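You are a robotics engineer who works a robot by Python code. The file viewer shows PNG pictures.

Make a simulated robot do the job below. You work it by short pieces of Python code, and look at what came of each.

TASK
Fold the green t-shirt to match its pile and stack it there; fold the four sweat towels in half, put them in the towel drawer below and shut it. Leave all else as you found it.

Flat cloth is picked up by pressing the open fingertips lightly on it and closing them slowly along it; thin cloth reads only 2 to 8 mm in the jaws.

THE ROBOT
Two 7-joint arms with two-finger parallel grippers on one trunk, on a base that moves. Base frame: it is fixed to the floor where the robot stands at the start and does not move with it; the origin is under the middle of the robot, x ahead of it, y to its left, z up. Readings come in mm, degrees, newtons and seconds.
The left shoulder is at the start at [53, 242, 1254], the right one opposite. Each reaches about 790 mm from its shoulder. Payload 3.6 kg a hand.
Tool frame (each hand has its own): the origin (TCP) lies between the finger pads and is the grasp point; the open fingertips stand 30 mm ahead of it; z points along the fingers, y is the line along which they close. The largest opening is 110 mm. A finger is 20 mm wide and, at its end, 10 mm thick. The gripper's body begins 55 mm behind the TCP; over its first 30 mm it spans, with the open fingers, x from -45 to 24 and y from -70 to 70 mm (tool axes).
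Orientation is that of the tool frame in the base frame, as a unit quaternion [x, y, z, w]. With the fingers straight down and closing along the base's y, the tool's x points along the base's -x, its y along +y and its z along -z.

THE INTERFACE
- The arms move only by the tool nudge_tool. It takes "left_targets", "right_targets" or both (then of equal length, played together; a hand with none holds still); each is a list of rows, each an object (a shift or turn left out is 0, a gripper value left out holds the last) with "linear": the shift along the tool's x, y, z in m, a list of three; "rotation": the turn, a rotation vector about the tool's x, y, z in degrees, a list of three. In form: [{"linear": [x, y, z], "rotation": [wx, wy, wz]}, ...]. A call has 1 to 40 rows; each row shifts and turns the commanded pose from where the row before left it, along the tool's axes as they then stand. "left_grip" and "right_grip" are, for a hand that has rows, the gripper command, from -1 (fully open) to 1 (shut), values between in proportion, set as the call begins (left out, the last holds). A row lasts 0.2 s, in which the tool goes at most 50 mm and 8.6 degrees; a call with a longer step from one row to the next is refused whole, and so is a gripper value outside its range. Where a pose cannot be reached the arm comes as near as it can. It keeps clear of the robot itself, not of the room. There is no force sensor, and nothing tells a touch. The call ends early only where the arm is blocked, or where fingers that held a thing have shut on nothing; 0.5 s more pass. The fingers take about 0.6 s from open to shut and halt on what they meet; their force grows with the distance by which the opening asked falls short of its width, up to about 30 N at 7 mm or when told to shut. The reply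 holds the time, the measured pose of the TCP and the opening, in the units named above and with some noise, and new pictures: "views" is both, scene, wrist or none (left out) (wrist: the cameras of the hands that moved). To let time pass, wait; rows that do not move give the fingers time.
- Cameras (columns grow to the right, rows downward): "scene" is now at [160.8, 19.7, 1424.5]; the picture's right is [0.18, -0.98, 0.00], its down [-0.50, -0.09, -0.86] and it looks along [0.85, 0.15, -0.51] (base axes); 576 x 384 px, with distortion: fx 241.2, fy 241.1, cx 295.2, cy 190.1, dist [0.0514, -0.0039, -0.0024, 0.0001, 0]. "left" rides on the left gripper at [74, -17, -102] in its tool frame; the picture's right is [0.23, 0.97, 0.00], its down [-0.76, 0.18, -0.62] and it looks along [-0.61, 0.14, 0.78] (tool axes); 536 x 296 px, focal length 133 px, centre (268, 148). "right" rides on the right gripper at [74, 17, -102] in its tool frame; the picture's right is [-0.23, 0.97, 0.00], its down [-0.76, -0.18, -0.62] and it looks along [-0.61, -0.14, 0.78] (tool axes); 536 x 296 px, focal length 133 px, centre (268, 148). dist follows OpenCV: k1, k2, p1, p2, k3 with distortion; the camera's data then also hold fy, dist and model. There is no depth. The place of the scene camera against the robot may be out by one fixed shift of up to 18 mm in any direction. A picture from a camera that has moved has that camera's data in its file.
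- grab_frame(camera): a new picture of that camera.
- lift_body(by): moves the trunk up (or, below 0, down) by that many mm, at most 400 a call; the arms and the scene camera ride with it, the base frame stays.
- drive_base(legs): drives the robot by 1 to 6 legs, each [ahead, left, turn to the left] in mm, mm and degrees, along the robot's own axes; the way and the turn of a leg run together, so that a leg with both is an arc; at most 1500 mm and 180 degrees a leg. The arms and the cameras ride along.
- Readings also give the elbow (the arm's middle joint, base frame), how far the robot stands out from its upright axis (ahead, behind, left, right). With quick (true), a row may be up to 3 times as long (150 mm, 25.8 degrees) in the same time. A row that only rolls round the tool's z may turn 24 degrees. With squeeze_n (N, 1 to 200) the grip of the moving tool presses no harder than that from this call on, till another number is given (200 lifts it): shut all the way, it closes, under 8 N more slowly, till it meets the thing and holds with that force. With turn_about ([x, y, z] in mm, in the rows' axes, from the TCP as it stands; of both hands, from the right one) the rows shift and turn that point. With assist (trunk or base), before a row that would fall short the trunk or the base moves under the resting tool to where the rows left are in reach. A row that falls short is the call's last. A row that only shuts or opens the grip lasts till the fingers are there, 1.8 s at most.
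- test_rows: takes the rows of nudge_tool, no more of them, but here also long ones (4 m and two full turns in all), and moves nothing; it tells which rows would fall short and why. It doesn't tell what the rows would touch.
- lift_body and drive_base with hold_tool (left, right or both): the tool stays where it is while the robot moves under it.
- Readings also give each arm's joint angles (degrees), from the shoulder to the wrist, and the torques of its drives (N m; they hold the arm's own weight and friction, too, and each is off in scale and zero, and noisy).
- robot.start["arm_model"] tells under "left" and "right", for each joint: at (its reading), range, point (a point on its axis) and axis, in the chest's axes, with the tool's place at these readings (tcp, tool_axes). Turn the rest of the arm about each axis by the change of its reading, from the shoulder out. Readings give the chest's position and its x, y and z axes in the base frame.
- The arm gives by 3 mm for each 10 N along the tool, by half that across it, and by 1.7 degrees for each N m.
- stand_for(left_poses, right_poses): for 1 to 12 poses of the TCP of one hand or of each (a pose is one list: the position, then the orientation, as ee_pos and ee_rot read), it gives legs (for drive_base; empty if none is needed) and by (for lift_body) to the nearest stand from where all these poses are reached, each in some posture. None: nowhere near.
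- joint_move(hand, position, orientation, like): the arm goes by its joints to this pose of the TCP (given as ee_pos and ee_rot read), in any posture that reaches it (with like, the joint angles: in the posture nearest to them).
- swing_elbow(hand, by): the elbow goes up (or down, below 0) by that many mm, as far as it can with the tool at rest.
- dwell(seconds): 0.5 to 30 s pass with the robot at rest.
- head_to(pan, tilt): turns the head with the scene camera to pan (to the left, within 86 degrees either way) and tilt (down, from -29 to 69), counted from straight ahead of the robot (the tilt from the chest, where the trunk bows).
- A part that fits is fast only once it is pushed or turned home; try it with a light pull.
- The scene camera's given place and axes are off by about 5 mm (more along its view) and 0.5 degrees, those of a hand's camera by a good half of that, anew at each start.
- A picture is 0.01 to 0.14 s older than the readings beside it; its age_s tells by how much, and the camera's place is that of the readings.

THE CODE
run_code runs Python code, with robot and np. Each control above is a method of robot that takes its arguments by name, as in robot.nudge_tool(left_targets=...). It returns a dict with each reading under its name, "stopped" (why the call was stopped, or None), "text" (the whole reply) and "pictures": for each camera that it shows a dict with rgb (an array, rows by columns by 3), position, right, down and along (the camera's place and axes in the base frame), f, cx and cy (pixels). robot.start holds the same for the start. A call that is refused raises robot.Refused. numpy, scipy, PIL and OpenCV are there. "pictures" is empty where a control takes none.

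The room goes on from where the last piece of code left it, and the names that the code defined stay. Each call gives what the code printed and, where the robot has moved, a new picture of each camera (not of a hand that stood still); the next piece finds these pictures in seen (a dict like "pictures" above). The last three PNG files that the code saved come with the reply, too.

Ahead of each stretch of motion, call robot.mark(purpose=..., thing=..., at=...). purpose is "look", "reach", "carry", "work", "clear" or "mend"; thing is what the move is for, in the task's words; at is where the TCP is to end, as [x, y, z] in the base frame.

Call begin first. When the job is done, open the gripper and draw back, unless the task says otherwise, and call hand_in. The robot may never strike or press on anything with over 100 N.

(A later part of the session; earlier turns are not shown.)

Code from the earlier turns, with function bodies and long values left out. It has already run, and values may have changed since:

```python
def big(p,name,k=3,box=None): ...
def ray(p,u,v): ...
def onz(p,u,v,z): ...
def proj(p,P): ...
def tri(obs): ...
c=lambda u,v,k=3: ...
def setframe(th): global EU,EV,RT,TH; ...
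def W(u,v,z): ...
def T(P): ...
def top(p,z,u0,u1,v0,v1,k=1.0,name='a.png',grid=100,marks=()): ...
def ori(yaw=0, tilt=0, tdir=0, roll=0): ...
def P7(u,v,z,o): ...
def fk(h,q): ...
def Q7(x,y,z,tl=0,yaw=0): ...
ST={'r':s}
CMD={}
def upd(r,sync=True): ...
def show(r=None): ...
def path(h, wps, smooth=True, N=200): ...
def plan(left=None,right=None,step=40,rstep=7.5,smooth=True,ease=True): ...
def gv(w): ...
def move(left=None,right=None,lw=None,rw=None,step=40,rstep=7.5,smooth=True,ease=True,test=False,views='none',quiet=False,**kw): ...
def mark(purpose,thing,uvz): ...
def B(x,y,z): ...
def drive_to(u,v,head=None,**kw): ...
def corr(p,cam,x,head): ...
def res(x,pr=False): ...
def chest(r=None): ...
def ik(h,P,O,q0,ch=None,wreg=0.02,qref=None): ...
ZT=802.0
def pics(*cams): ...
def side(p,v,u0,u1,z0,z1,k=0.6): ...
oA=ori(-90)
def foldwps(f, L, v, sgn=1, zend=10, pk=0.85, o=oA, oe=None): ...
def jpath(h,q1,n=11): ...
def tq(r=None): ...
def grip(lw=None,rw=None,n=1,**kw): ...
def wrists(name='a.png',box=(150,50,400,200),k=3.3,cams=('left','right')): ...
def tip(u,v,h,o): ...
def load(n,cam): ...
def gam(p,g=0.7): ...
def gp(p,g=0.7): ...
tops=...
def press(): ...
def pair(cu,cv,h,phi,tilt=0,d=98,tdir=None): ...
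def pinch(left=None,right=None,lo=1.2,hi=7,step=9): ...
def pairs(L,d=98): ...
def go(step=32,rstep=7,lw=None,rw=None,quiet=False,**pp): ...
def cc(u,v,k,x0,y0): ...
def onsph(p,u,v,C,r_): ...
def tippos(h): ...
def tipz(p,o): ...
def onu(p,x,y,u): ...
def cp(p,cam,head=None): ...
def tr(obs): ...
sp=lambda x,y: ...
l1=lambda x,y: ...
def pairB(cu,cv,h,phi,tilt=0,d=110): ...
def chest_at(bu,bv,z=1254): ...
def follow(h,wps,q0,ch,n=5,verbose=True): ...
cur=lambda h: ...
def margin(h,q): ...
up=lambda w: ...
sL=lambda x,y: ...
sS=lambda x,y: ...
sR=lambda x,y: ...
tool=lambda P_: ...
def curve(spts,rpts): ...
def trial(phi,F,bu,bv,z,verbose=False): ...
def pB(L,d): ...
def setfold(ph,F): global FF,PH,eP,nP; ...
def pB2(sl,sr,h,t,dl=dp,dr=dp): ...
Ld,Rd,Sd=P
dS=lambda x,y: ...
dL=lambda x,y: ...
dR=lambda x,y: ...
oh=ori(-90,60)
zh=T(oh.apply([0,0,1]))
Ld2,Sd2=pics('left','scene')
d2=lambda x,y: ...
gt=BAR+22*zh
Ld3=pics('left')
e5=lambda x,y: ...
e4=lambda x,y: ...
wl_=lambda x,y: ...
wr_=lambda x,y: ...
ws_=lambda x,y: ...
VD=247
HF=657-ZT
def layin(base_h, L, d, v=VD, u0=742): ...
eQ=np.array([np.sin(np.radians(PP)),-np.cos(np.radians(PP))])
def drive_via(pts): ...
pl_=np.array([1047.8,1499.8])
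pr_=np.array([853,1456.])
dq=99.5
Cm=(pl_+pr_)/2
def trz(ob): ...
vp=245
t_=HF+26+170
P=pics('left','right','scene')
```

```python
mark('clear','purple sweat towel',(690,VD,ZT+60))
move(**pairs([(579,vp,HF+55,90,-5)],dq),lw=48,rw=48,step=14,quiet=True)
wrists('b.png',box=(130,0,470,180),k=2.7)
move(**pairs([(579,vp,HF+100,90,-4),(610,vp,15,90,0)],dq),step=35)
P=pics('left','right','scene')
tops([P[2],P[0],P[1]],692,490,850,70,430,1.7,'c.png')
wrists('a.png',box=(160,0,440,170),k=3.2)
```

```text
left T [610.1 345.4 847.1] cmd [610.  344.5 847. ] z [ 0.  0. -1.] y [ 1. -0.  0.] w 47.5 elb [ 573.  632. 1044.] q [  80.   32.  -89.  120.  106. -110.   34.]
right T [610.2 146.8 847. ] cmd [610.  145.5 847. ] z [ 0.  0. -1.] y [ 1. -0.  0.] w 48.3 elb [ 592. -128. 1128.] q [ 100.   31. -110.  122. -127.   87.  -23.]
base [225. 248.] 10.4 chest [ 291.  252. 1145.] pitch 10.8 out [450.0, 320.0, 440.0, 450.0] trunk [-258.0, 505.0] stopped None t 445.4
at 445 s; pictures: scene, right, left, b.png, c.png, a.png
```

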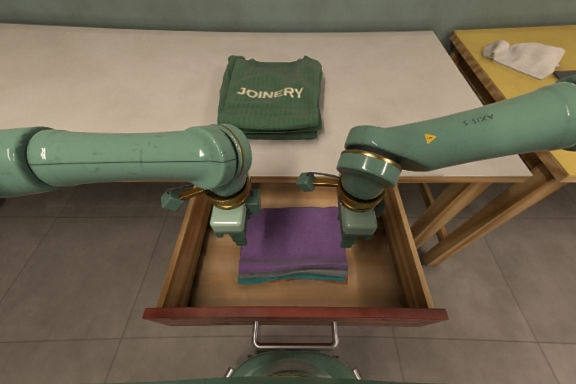

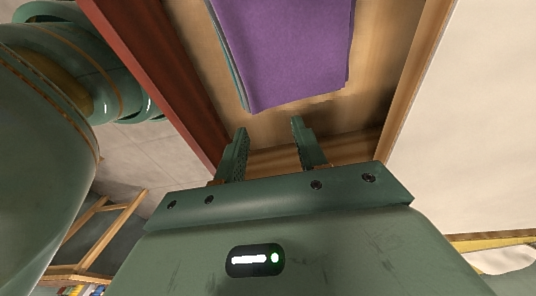

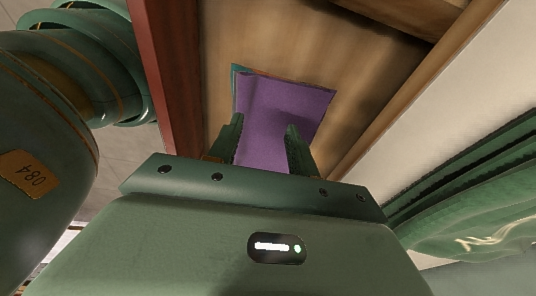

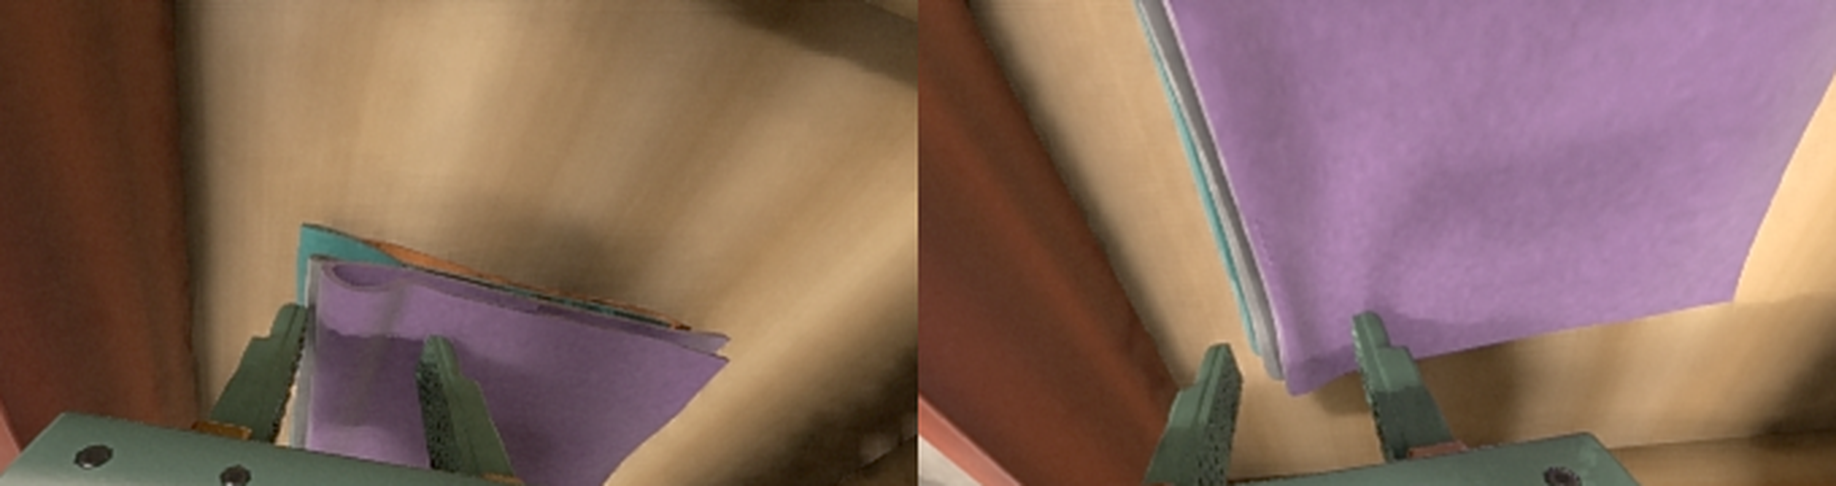

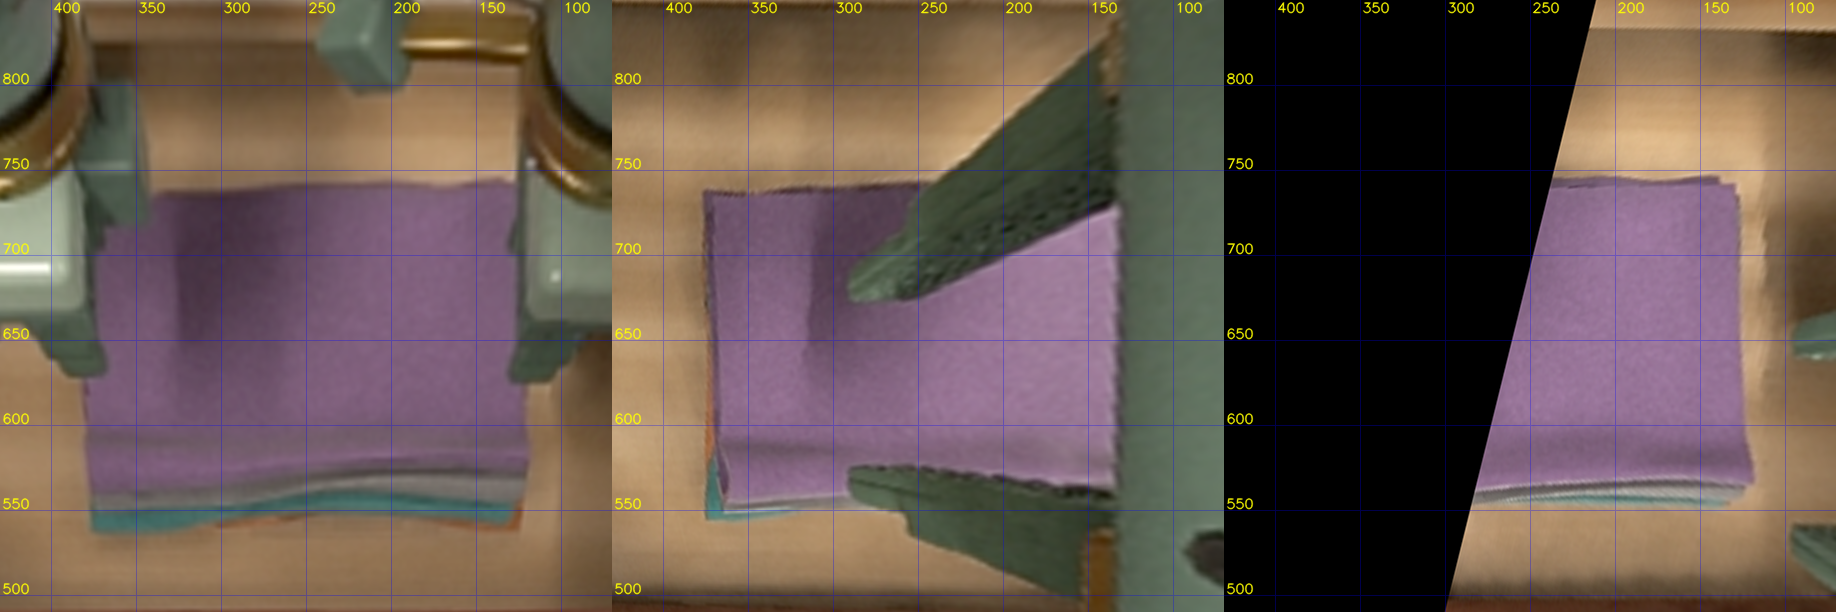

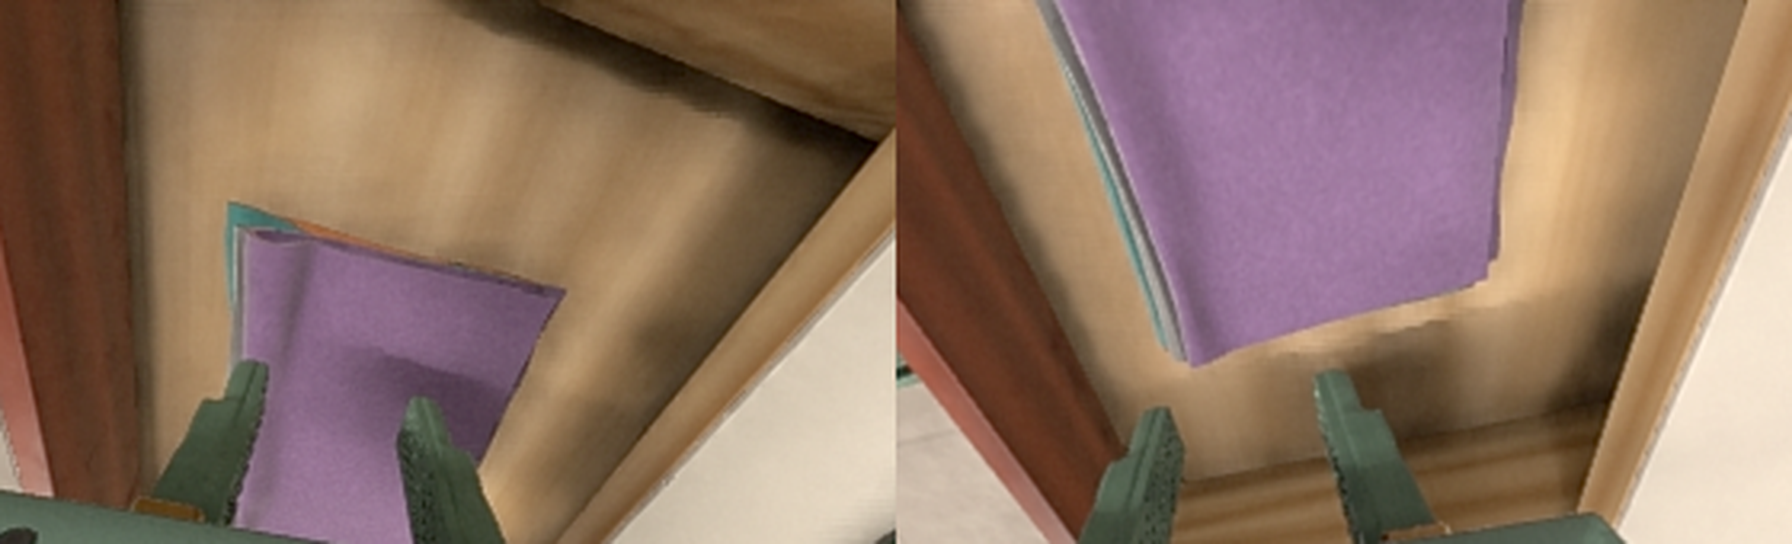

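```python
ql=ST['r']['left_joint angles']; qr=ST['r']['right_joint angles']
print('purple crease top',trz([(P[0],*cc(245,240,3.2,160,0)),(P[2],240.5,267.5)]))
gp_=gt-[308,0,0]
for bu,bv in [(60,60),(40,100),(30,150)]:
    ch=chest_at(bu,bv,1144); sh=np.array([bu-225,bv-248,0]); print(bu,bv)
    st=(tuple(np.array(cur('left')[0])+sh),cur('left')[1])
    follow('left',[st,tipz((395,240,770),ori(-90,25)),tipz(gp_-52*zh,oh),tipz(gp_,oh),tipz(gp_+[150,0,0],oh),tipz(gt+[4,0,0],oh),tipz(gt-90*zh,oh)],ql,ch,n=5)
```

```text
purple crease top (array([561., 366.,  72.]), [array([0.5, 0.8]), array([-0.4,  0.4])])
60 60
   left [382. 240. 797.] q [  65.   51. -102.  144.   55. -109.   43.] err 2.0 elb [ 320.  525. 1007.]
   left [371. 246. 736.] q [  47.   45. -120.  127.   -2. -117.   62.] err 0.0 elb [277. 504. 941.]
   left [416. 246. 710.] q [  52.   42. -120.  119.   -1. -108.   62.] err 0.0 elb [301. 493. 947.]
   left [566. 246. 710.] q [  69.   37. -119.  101.    5.  -83.   55.] err 0.0 elb [365. 466. 989.]
   left [728. 246. 710.] q [  77.   21. -120.   65.    6.  -50.   47.] err 0.0 elb [ 415.  391. 1007.]
   left [646. 246. 755.] q [  80.   34. -118.   95.   12.  -72.   47.] err 0.0 elb [ 396.  456. 1031.]
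40 100
   left [382. 240. 797.] q [  66.   42. -100.  139.   61. -114.   47.] err 0.0 elb [331. 527. 993.]
   left [371. 246. 736.] q [  51.   36. -120.  124.    8. -123.   65.] err 0.0 elb [288. 506. 929.]
   left [416. 246. 710.] q [  57.   34. -121.  115.    8. -112.   65.] err 0.0 elb [313. 494. 941.]
   left [566. 246. 710.] q [  72.   28. -121.   96.   11.  -85.   57.] err 0.0 elb [372. 465. 992.]
   left [728. 246. 710.] q [  78.   12. -124.   55.   11.  -48.   47.] err 0.0 elb [ 406.  383. 1006.]
   left [646. 246. 755.] q [  82.   25. -121.   89.   17.  -72.   50.] err 0.0 elb [ 399.  453. 1035.]
30 150
   left [382. 240. 797.] q [  69.   30. -101.  133.   68. -119.   54.] err 0.0 elb [355. 524. 987.]
   left [371. 246. 736.] q [  55.   25. -121.  119.   21. -131.   72.] err 0.0 elb [311. 500. 921.]
   left [416. 246. 710.] q [  61.   22. -124.  111.   20. -119.   72.] err 0.0 elb [336. 488. 940.]
   left [566. 246. 710.] q [  76.   17. -127.   91.   20.  -87.   62.] err 0.0 elb [ 388.  459. 1000.]
   left [728. 246. 710.] q [  78.    1. -131.   44.   19.  -45.   47.] err 0.0 elb [ 397.  376. 1003.]
   left [646. 246. 755.] q [  86.   15. -127.   83.   24.  -73.   54.] err 0.0 elb [ 409.  448. 1045.]
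at 445 s; pictures: none, as the robot has not moved
```

```python
mark('reach','towel drawer handle',tuple(gp_-30*zh))
drive_to(40,110)
go(left=[tipz((395,240,772),ori(-90,25)),tipz(gp_-54*zh,oh)],right=[tip(420,-30,35,oA),tip(410,-90,55,oA)],lw=44,step=30,rstep=8)
Ld6,Sd6=pics('left','scene')
big(gam(Ld6),'a.png',3)
big(gam(Sd6),'b.png',2.5)
print(proj(Ld6,[W(423,v_,706.3) for v_ in (305,254,185)])*3+1)
```

```text
left T [427.5 207.5 847.4] cmd [427.5 207.5 847.4] z [ 0. -0. -1.] y [1. 0. 0.] w 47.5 elb [ 390.  495. 1044.] q [  80.   32.  -89.  120.  106. -110.   34.]
right T [428.7   8.7 847.5] cmd [428.7   8.7 847.5] z [ 0. -0. -1.] y [1. 0. 0.] w 48.3 elb [ 411. -266. 1128.] q [ 100.   31. -110.  122. -127.   87.  -23.]
base [ 42. 117.] 10.9 chest [ 109.  112. 1145.] pitch 10.8 out [450.0, 300.0, 440.0, 450.0] trunk [-258.0, 505.0] stopped None t 447.6
9 rows: every row is in reach
left T [369.4 246.7 737.2] cmd [369.3 246.  737.3] z [ 0.87  0.   -0.5 ] y [ 0.5  -0.    0.87] w 43.5 elb [295. 505. 925.] q [  52.   33. -120.  123.   11. -126.   67.]
right T [410.2 -89.9 886.9] cmd [410. -90. 887.] z [ 0. -0. -1.] y [1. 0. 0.] w 48.3 elb [ 342. -359. 1159.] q [ 109.   53. -113.  134. -125.   89.  -34.]
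base [ 42. 117.] 10.9 chest [ 109.  113. 1145.] pitch 10.8 out [430.0, 300.0, 470.0, 540.0] trunk [-258.0, 505.0] stopped None t 450.1
[[837.69504156 181.340722  ]
 [803.84816874 319.84040525]
 [773.84023677 442.63133761]]
at 450 s; pictures: scene, right, left, a.png, b.png
```

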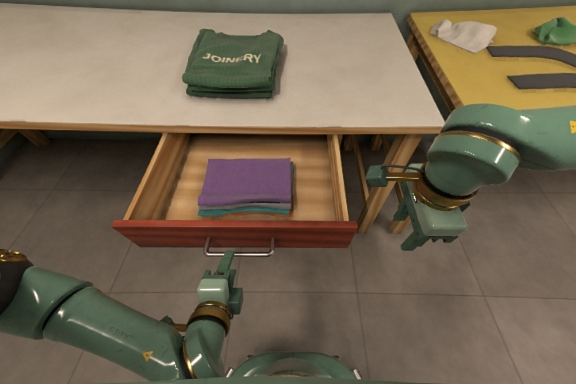

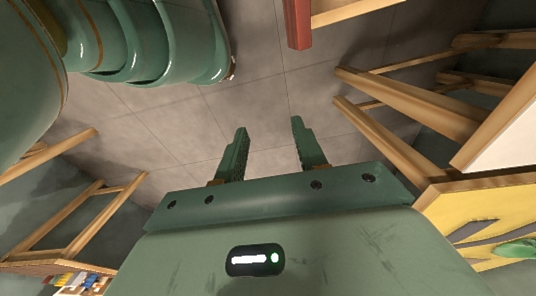

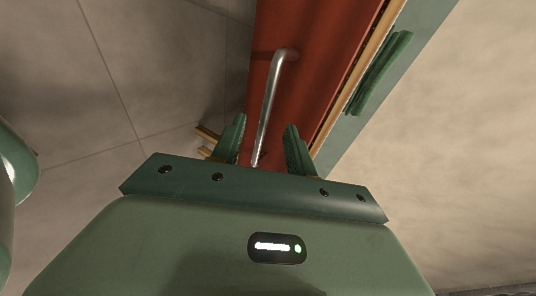

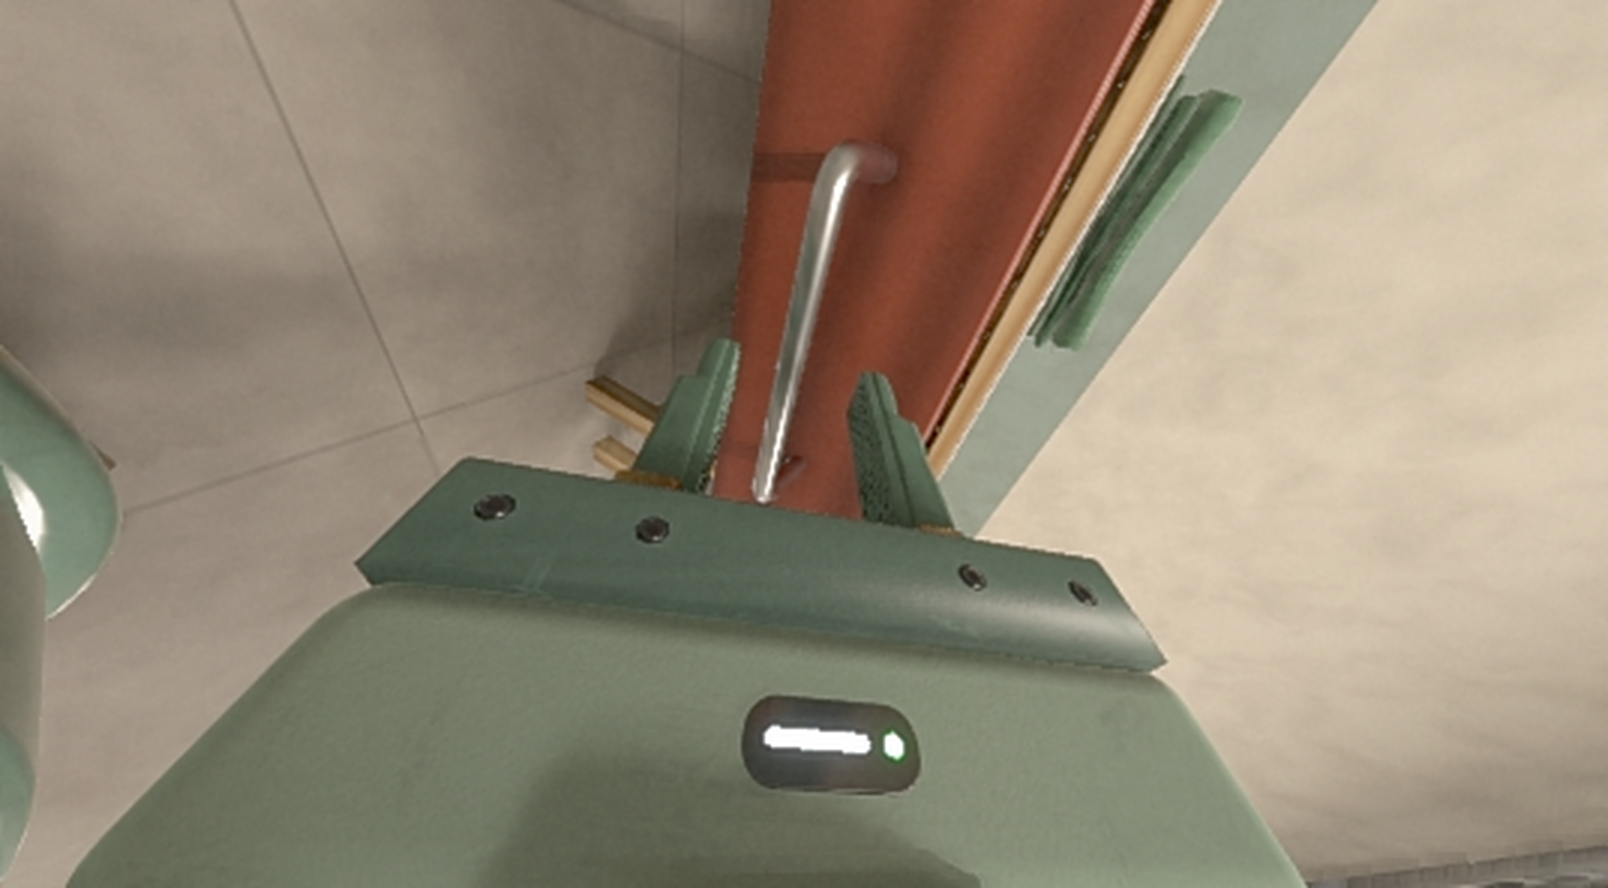

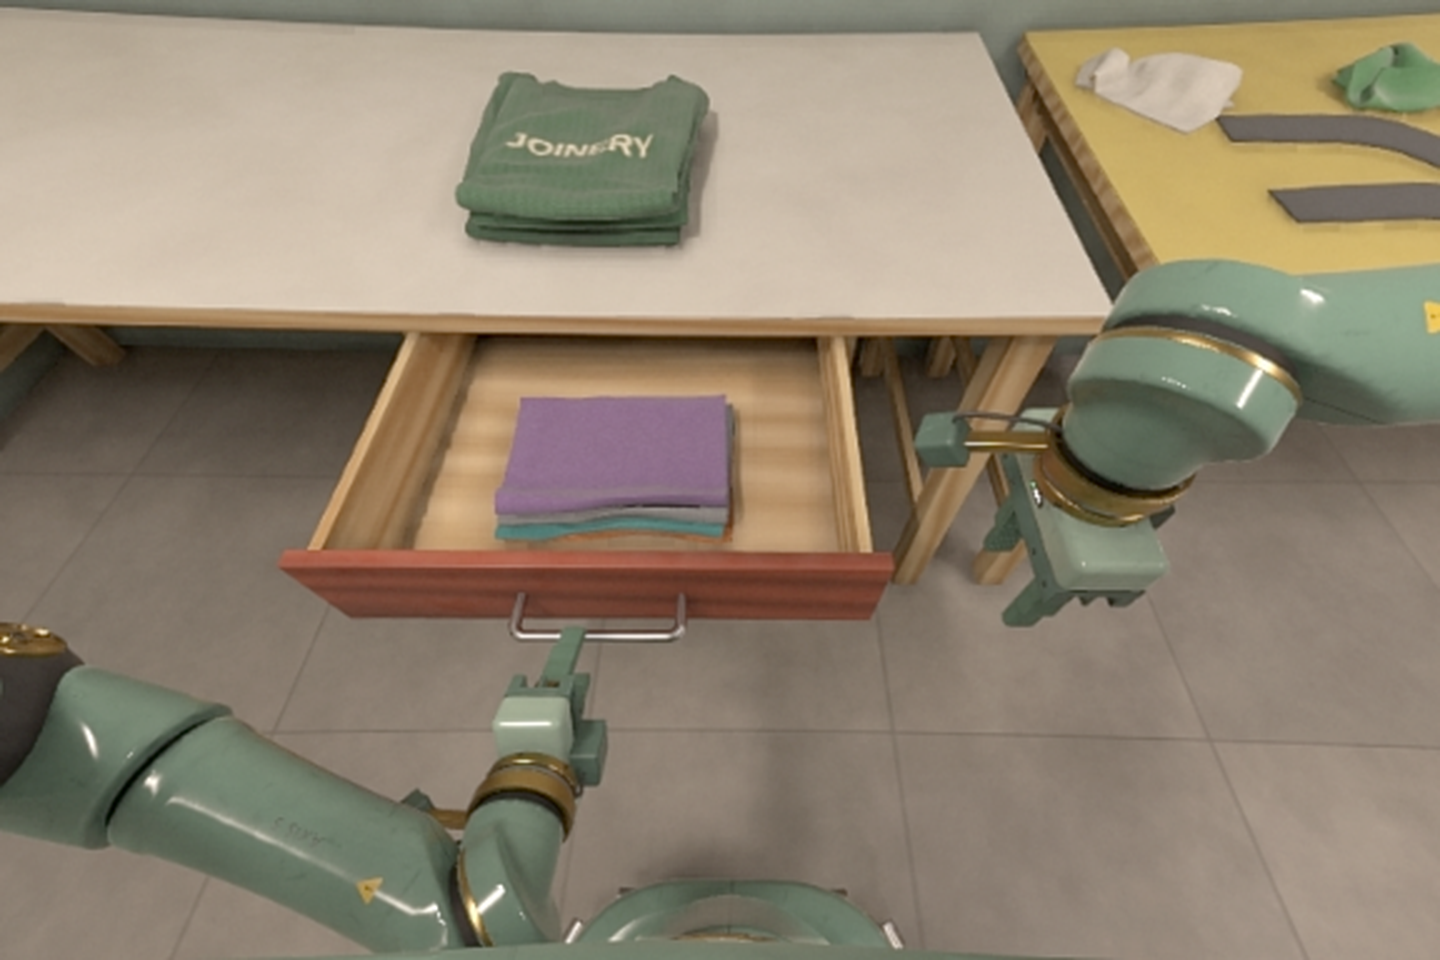

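```python
move(left=[tipz(gp_,oh)],step=22,quiet=True)
grip(0,None,squeeze_n=200)
mark('work','towel drawer',tuple(gt-30*zh))
r=go(left=[tipz(gt-[14,0,0],oh)],step=22,quiet=True)
lag=lambda r:round(T(CMD['left'][0])[0]-T(r['left_ee_pos'])[0],1)
print(lag(r),np.round(T(r['left_ee_pos']),1))
r=move(left=[tipz(gt+[7,0,0],oh)],step=7)
print(lag(r),np.round(T(r['left_ee_pos']),1))
Ld7,Sd7=pics('left','scene')
big(np.hstack([gam(Ld3)[0:200,160:460],gam(Ld7)[0:200,160:460]]),'a.png',3)
```

```text
left T [415.8 247.5 708.7] cmd [416.1 246.  710.3] z [ 0.86 -0.   -0.5 ] y [0.5  0.01 0.86] w 11.6 elb [321. 494. 939.] q [  58.   31. -122.  114.   11. -115.   67.]
right T [410.1 -89.7 886.9] cmd [410. -90. 887.] z [ 0. -0. -1.] y [1. 0. 0.] w 48.3 elb [ 342. -359. 1159.] q [ 109.   53. -113.  134. -125.   89.  -34.]
base [ 42. 117.] 10.9 chest [ 109.  113. 1145.] pitch 10.9 out [430.0, 300.0, 460.0, 540.0] trunk [-258.0, 505.0] stopped None t 451.7
8 rows: every row is in reach
4.6 [705.5 245.5 705.2]
left T [722.8 245.2 704.7] cmd [731.1 246.  710.3] z [ 0.86 -0.01 -0.51] y [0.51 0.   0.86] w 11.9 elb [403. 391. 999.] q [  76.   11. -122.   54.   12.  -48.   44.]
right T [409.9 -89.6 887. ] cmd [410. -90. 887.] z [ 0. -0. -1.] y [1. 0. 0.] w 48.3 elb [ 342. -359. 1159.] q [ 109.   53. -113.  134. -125.   89.  -34.]
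base [ 41. 117.] 10.9 chest [ 109.  113. 1145.] pitch 10.8 out [720.0, 300.0, 360.0, 540.0] trunk [-258.0, 505.0] stopped None t 456.0
8.2 [722.8 245.2 704.7]
at 456 s; pictures: scene, left, a.png
```

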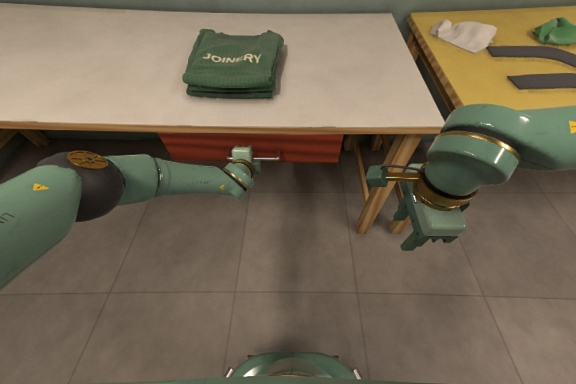

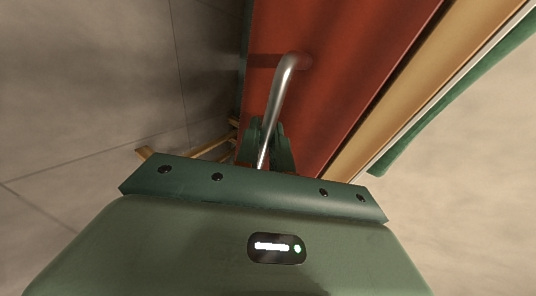

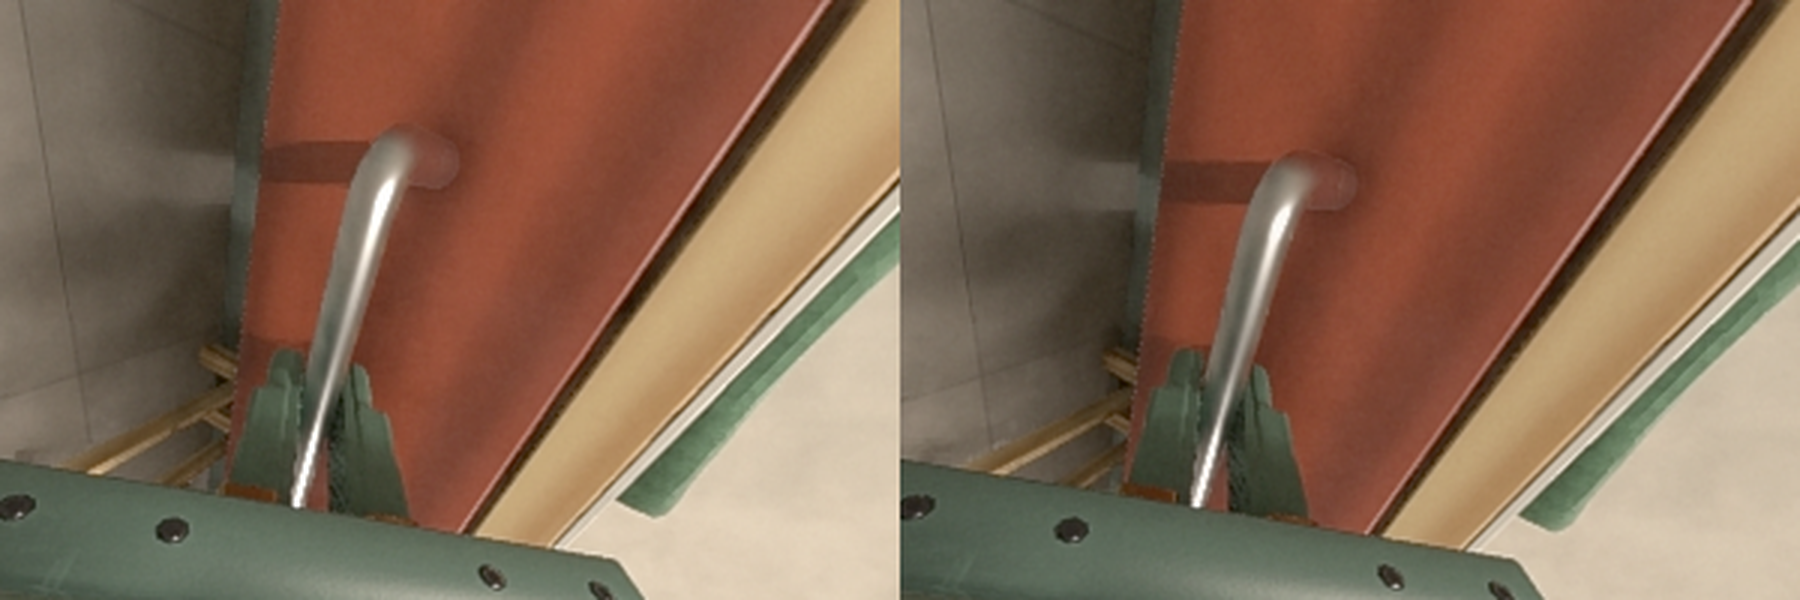

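```python
mark('clear','towel drawer handle',(470,290,850))
g0=np.array([749.5,246,691.])
move(left=[tipz(g0,oh)],lw=44,step=5,quiet=True)
go(left=[tipz(g0-60*zh,oh),tipz((600,265,775),ori(-90,45)),tipz((480,300,820),ori(-90,20))],step=35)
Lf,Sf=pics('left','scene')
big(gam(Sf),'a.png',2.5)
big(gam(Sf),'b.png',7,(140,10,360,175))
print('handle bends',[np.round(T(onz(Sf,x,y,703))) for x,y in [(227,159),(279,159)]])
```

```text
!! STOP stopped in row 2 (left hand): the arm was blocked; the commanded pose is now the measured one err 4.3
time_s: 456.7
left_ee_pos: [669.1, 376.6, 708.3]
left_ee_rot: [0.555, 0.667, 0.382, 0.318]
left_width: 28.9
left_joint angles: [76.5, 10.7, -121.8, 53.8, 11.5, -47.8, 44.3]
left_joint torques: [16.94, -0.98, 3.6, -1.27, -0.59, -0.33, -0.13]
left_elbow: [325.0, 457.8, 1000.2]
right_ee_pos: [419.6, -12.8, 887.1]
right_ee_rot: [0.638, 0.77, 0.001, 0.002]
right_width: 48.3
right_joint angles: [108.6, 52.6, -113.4, 133.9, -124.8, 88.6, -34.2]
right_joint torques: [7.55, 0.12, 7.02, 1.51, -0.12, -0.01, 0.12]
right_elbow: [401.9, -290.0, 1159.0]
left joints allow a turn about the tool's z of: [230.0,
left T [727.  247.1 708.3] cmd [727.  247.1 708.3] z [ 0.86 -0.   -0.51] y [ 0.51 -0.    0.86] w 28.9 elb [ 404.  390. 1000.] q [  76.   11. -122.   54.   12.  -48.   44.]
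right T [410.1 -89.8 887.1] cmd [410.1 -89.8 887.1] z [ 0. -0. -1.] y [1. 0. 0.] w 48.3 elb [ 342. -359. 1159.] q [ 109.   53. -113.  134. -125.   89.  -34.]
base [ 42. 117.] 10.9 chest [ 109.  113. 1146.] pitch 10.8 out [730.0, 300.0, 360.0, 540.0] trunk [-259.0, 504.0] stopped stopped in row 2 (left hand): the arm was blocked; the commanded pose is now the measured one t 456.7
Traceback (most recent call last):
  File "code161", line 4, in <module>
    move(left=[tipz(g0,oh)],lw=44,step=5,quiet=True)
    ~~~~^^^^^^^^^^^^^^^^^^^^^^^^^^^^^^^^^^^^^^^^^^^^
  File "code8", line 69, in move
    print('!! STOP',r['stopped'],'err',round(err,1)); print(r['text'][:600]); upd(r); show(r); raise RuntimeError('stopped')
                                                                                               ^^^^^^^^^^^^^^^^^^^^^^^^^^^^^
RuntimeError: stopped
at 457 s; pictures: scene, left
```

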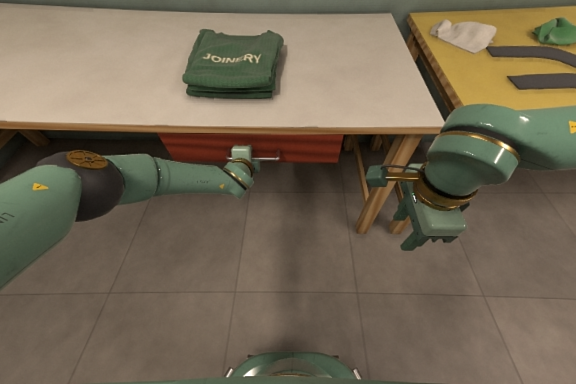

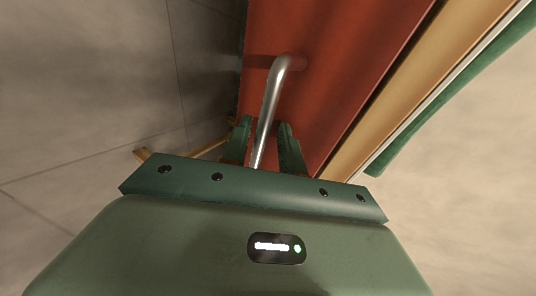

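```python
print(ST['r']['text'])
Ld8=pics('left'); big(gam(Ld8),'a.png',6,(180,20,400,190))
for pp_ in (Ld3,Ld7,Ld8): print(np.round(T(pp_['position'])))
```

```text
time_s: 456.7
left_ee_pos: [669.1, 376.6, 708.3]
left_ee_rot: [0.555, 0.667, 0.382, 0.318]
left_width: 28.9
left_joint angles: [76.5, 10.7, -121.8, 53.8, 11.5, -47.8, 44.3]
left_joint torques: [16.94, -0.98, 3.6, -1.27, -0.59, -0.33, -0.13]
left_elbow: [325.0, 457.8, 1000.2]
right_ee_pos: [419.6, -12.8, 887.1]
right_ee_rot: [0.638, 0.77, 0.001, 0.002]
right_width: 48.3
right_joint angles: [108.6, 52.6, -113.4, 133.9, -124.8, 88.6, -34.2]
right_joint torques: [7.55, 0.12, 7.02, 1.51, -0.12, -0.01, 0.12]
right_elbow: [401.9, -290.0, 1159.0]
left joints allow a turn about the tool's z of: [230.0, -250.0]
trunk travel left (down, up): [-259.0, 504.0]
robot x, y, heading: [19.6, 122.5, 10.9]
stands out: [730.0, 300.0, 360.0, 540.0]
chest position: [86.2, 131.1, 1145.6]
chest axes: [[0.9644, 0.187, -0.1872], [-0.1904, 0.9817, -0.0001], [0.1838, 0.0358, 0.9823]]
head pan, tilt: [0.1, 55.1]
stopped in row 2 (left hand): the arm was blocked; the commanded pose is now the measured one
[625. 317. 747.]
[626. 318. 744.]
[629. 319. 748.]
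at 457 s; pictures: a.png
```

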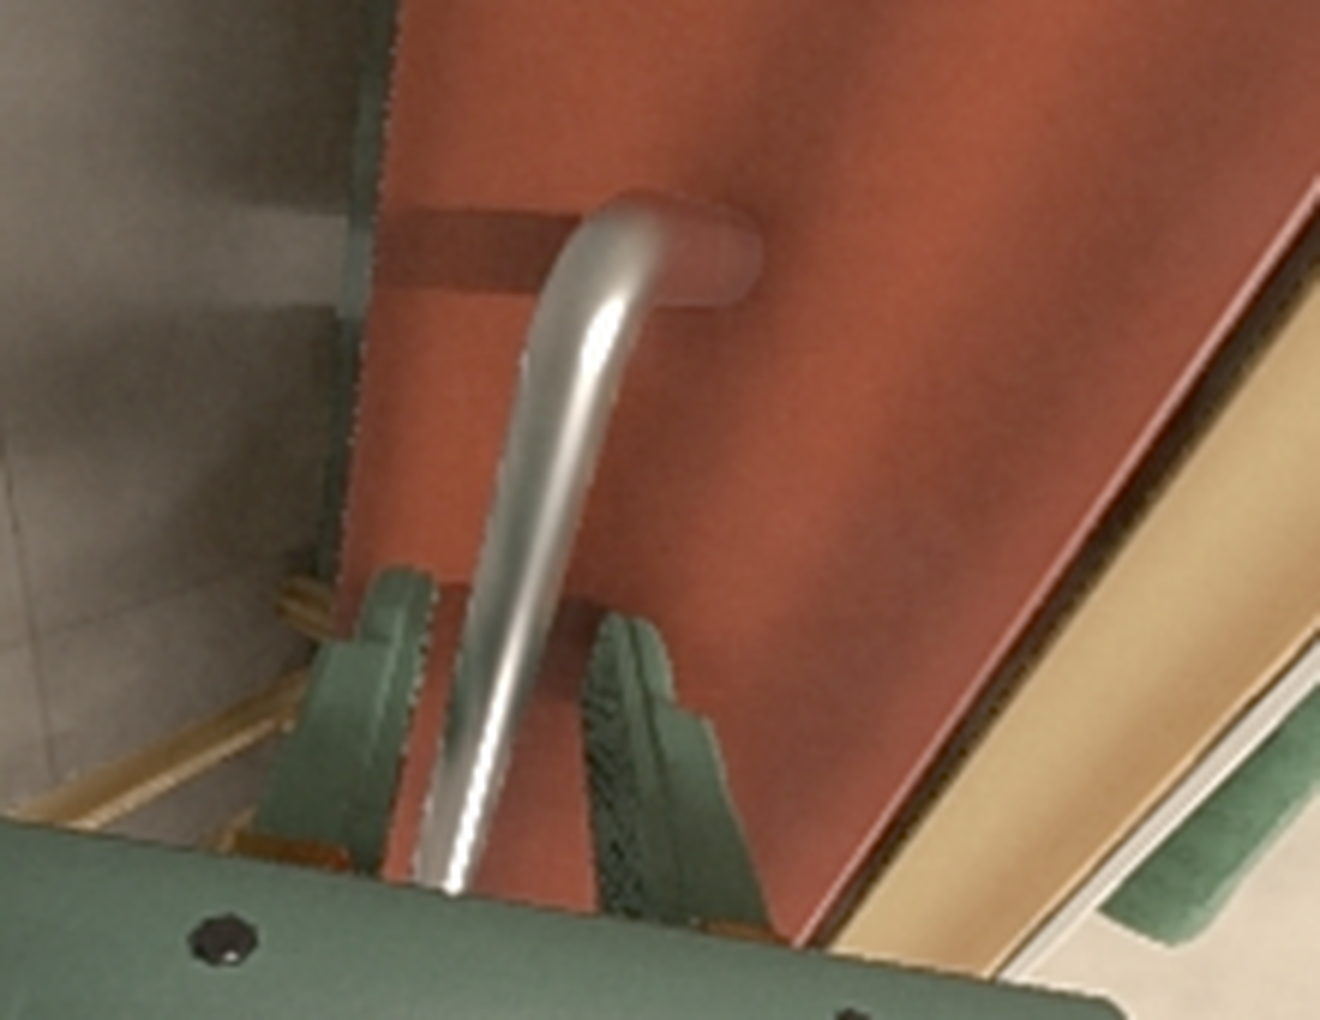

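```python
g0=T(tippos('left'))
go(left=[tipz(g0-60*zh,oh)],lw=29,step=22,quiet=True)
go(left=[tipz((600,265,775),ori(-90,45)),tipz((480,310,820),ori(-90,20))],lw=70,step=35)
Lf,Sf=pics('left','scene')
big(gam(Sf),'a.png',2.5)
big(gam(Sf),'b.png',7,(140,10,360,175))
```

```text
2 rows: every row is in reach
7 rows: every row is in reach
left T [469.3 309.8 847.5] cmd [469.7 310.  848.2] z [ 0.34 -0.   -0.94] y [0.94 0.   0.34] w 70.2 elb [ 354.  571. 1142.] q [ 104.   48. -120.  131.   74.  -80.   26.]
right T [410.2 -89.9 886.7] cmd [410.1 -89.8 887.1] z [ 0. -0. -1.] y [1. 0. 0.] w 48.3 elb [ 342. -359. 1159.] q [ 109.   53. -113.  134. -125.   89.  -34.]
base [ 42. 117.] 10.9 chest [ 109.  113. 1146.] pitch 10.8 out [480.0, 300.0, 530.0, 540.0] trunk [-259.0, 504.0] stopped None t 459.8
at 460 s; pictures: scene, left, a.png, b.png
```

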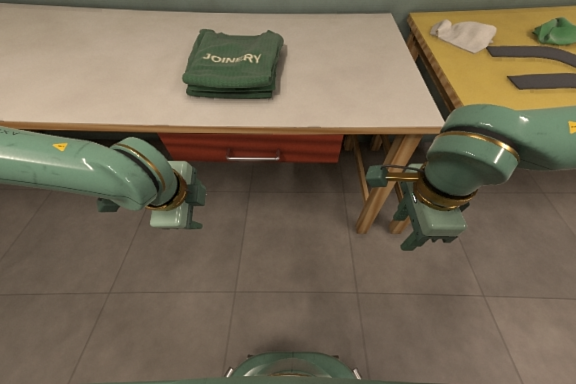

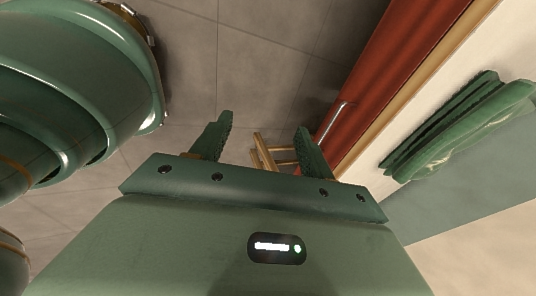

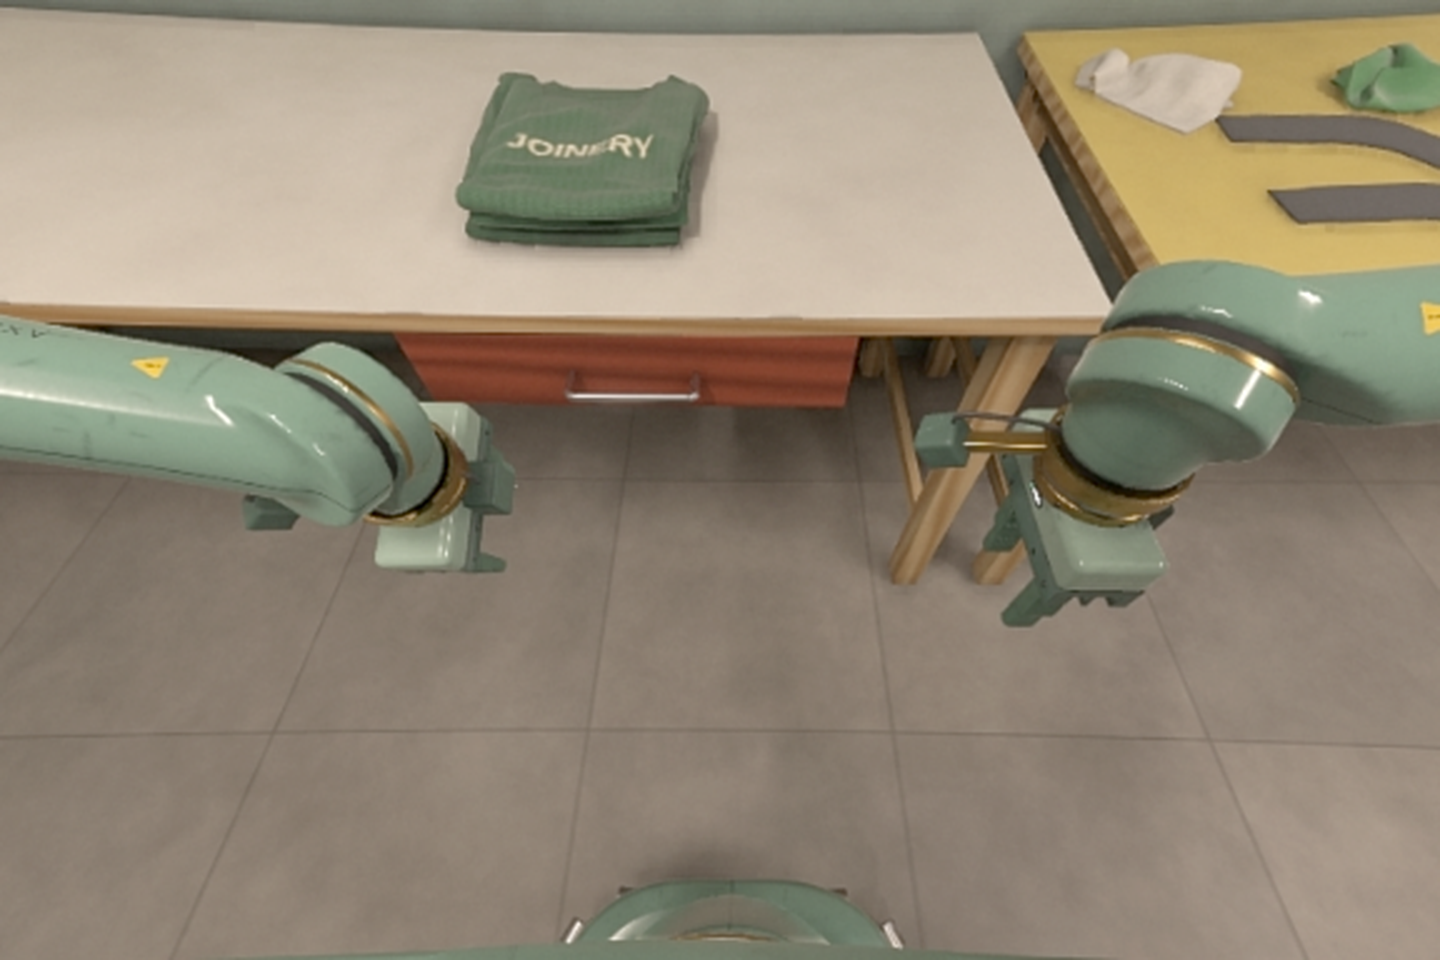

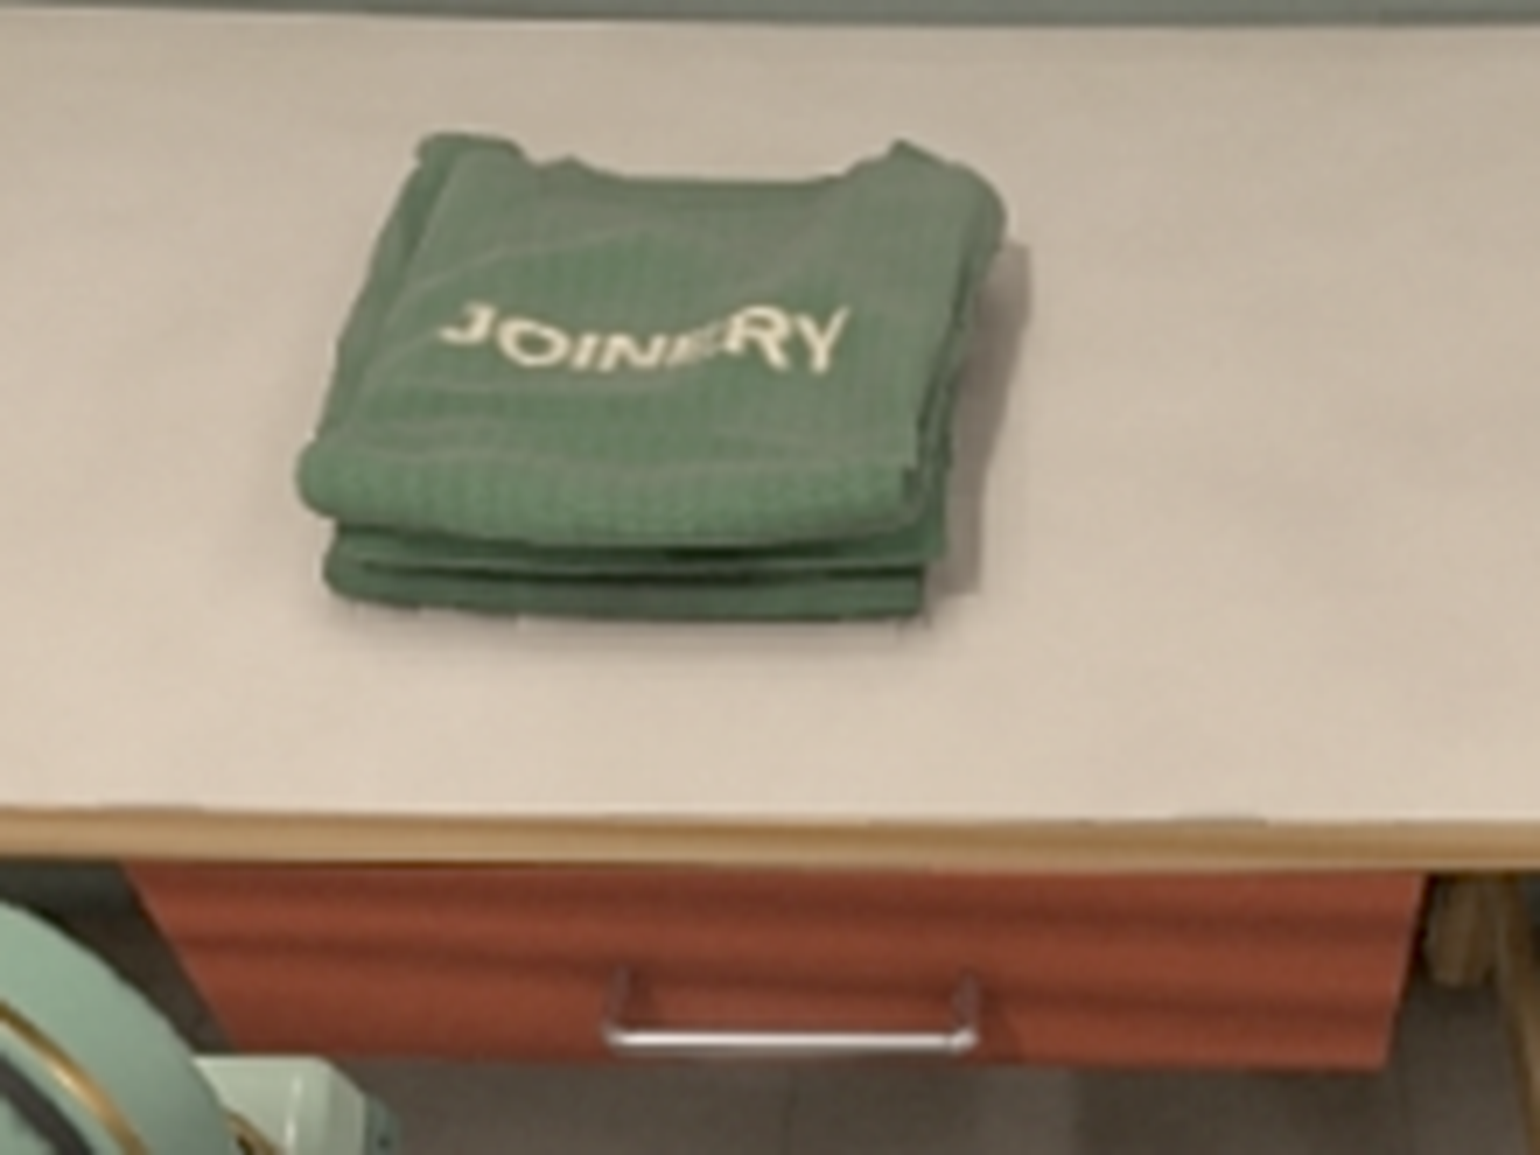

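```python
print('bar now',np.round(T(onz(Sf,*cc(790,1042,7,140,10),703))),'front bottom now',np.round(T(onz(Sf,*cc(1385,1068,7,140,10),636))))
print('bar at first',np.round(T(onz(Sd,*cc(820,562,10,200,145),703))),'front bottom at first',np.round(T(onz(Sd2,*c(922,553,2.5),636))))
Sg=pics('scene'); print('change since last picture',np.abs(Sg['rgb'].astype(int)-Sf['rgb'].astype(int))[130:170,150:350].mean())
show()
```

```text
bar now [729. 244. 703.] front bottom now [776. -37. 636.]
bar at first [728. 242. 703.] front bottom at first [776. -36. 636.]
change since last picture 0.8593333333333333
left T [469.3 309.8 847.5] cmd [469.7 310.  848.2] z [ 0.34 -0.   -0.94] y [0.94 0.   0.34] w 70.2 elb [ 354.  571. 1142.] q [ 104.   48. -120.  131.   74.  -80.   26.]
right T [410.2 -89.9 886.7] cmd [410.1 -89.8 887.1] z [ 0. -0. -1.] y [1. 0. 0.] w 48.3 elb [ 342. -359. 1159.] q [ 109.   53. -113.  134. -125.   89.  -34.]
base [ 42. 117.] 10.9 chest [ 109.  113. 1146.] pitch 10.8 out [480.0, 300.0, 530.0, 540.0] trunk [-259.0, 504.0] stopped None t 459.8
at 460 s; pictures: none, as the robot has not moved
```

Request:
hand_in()

```text
Handed in.
```

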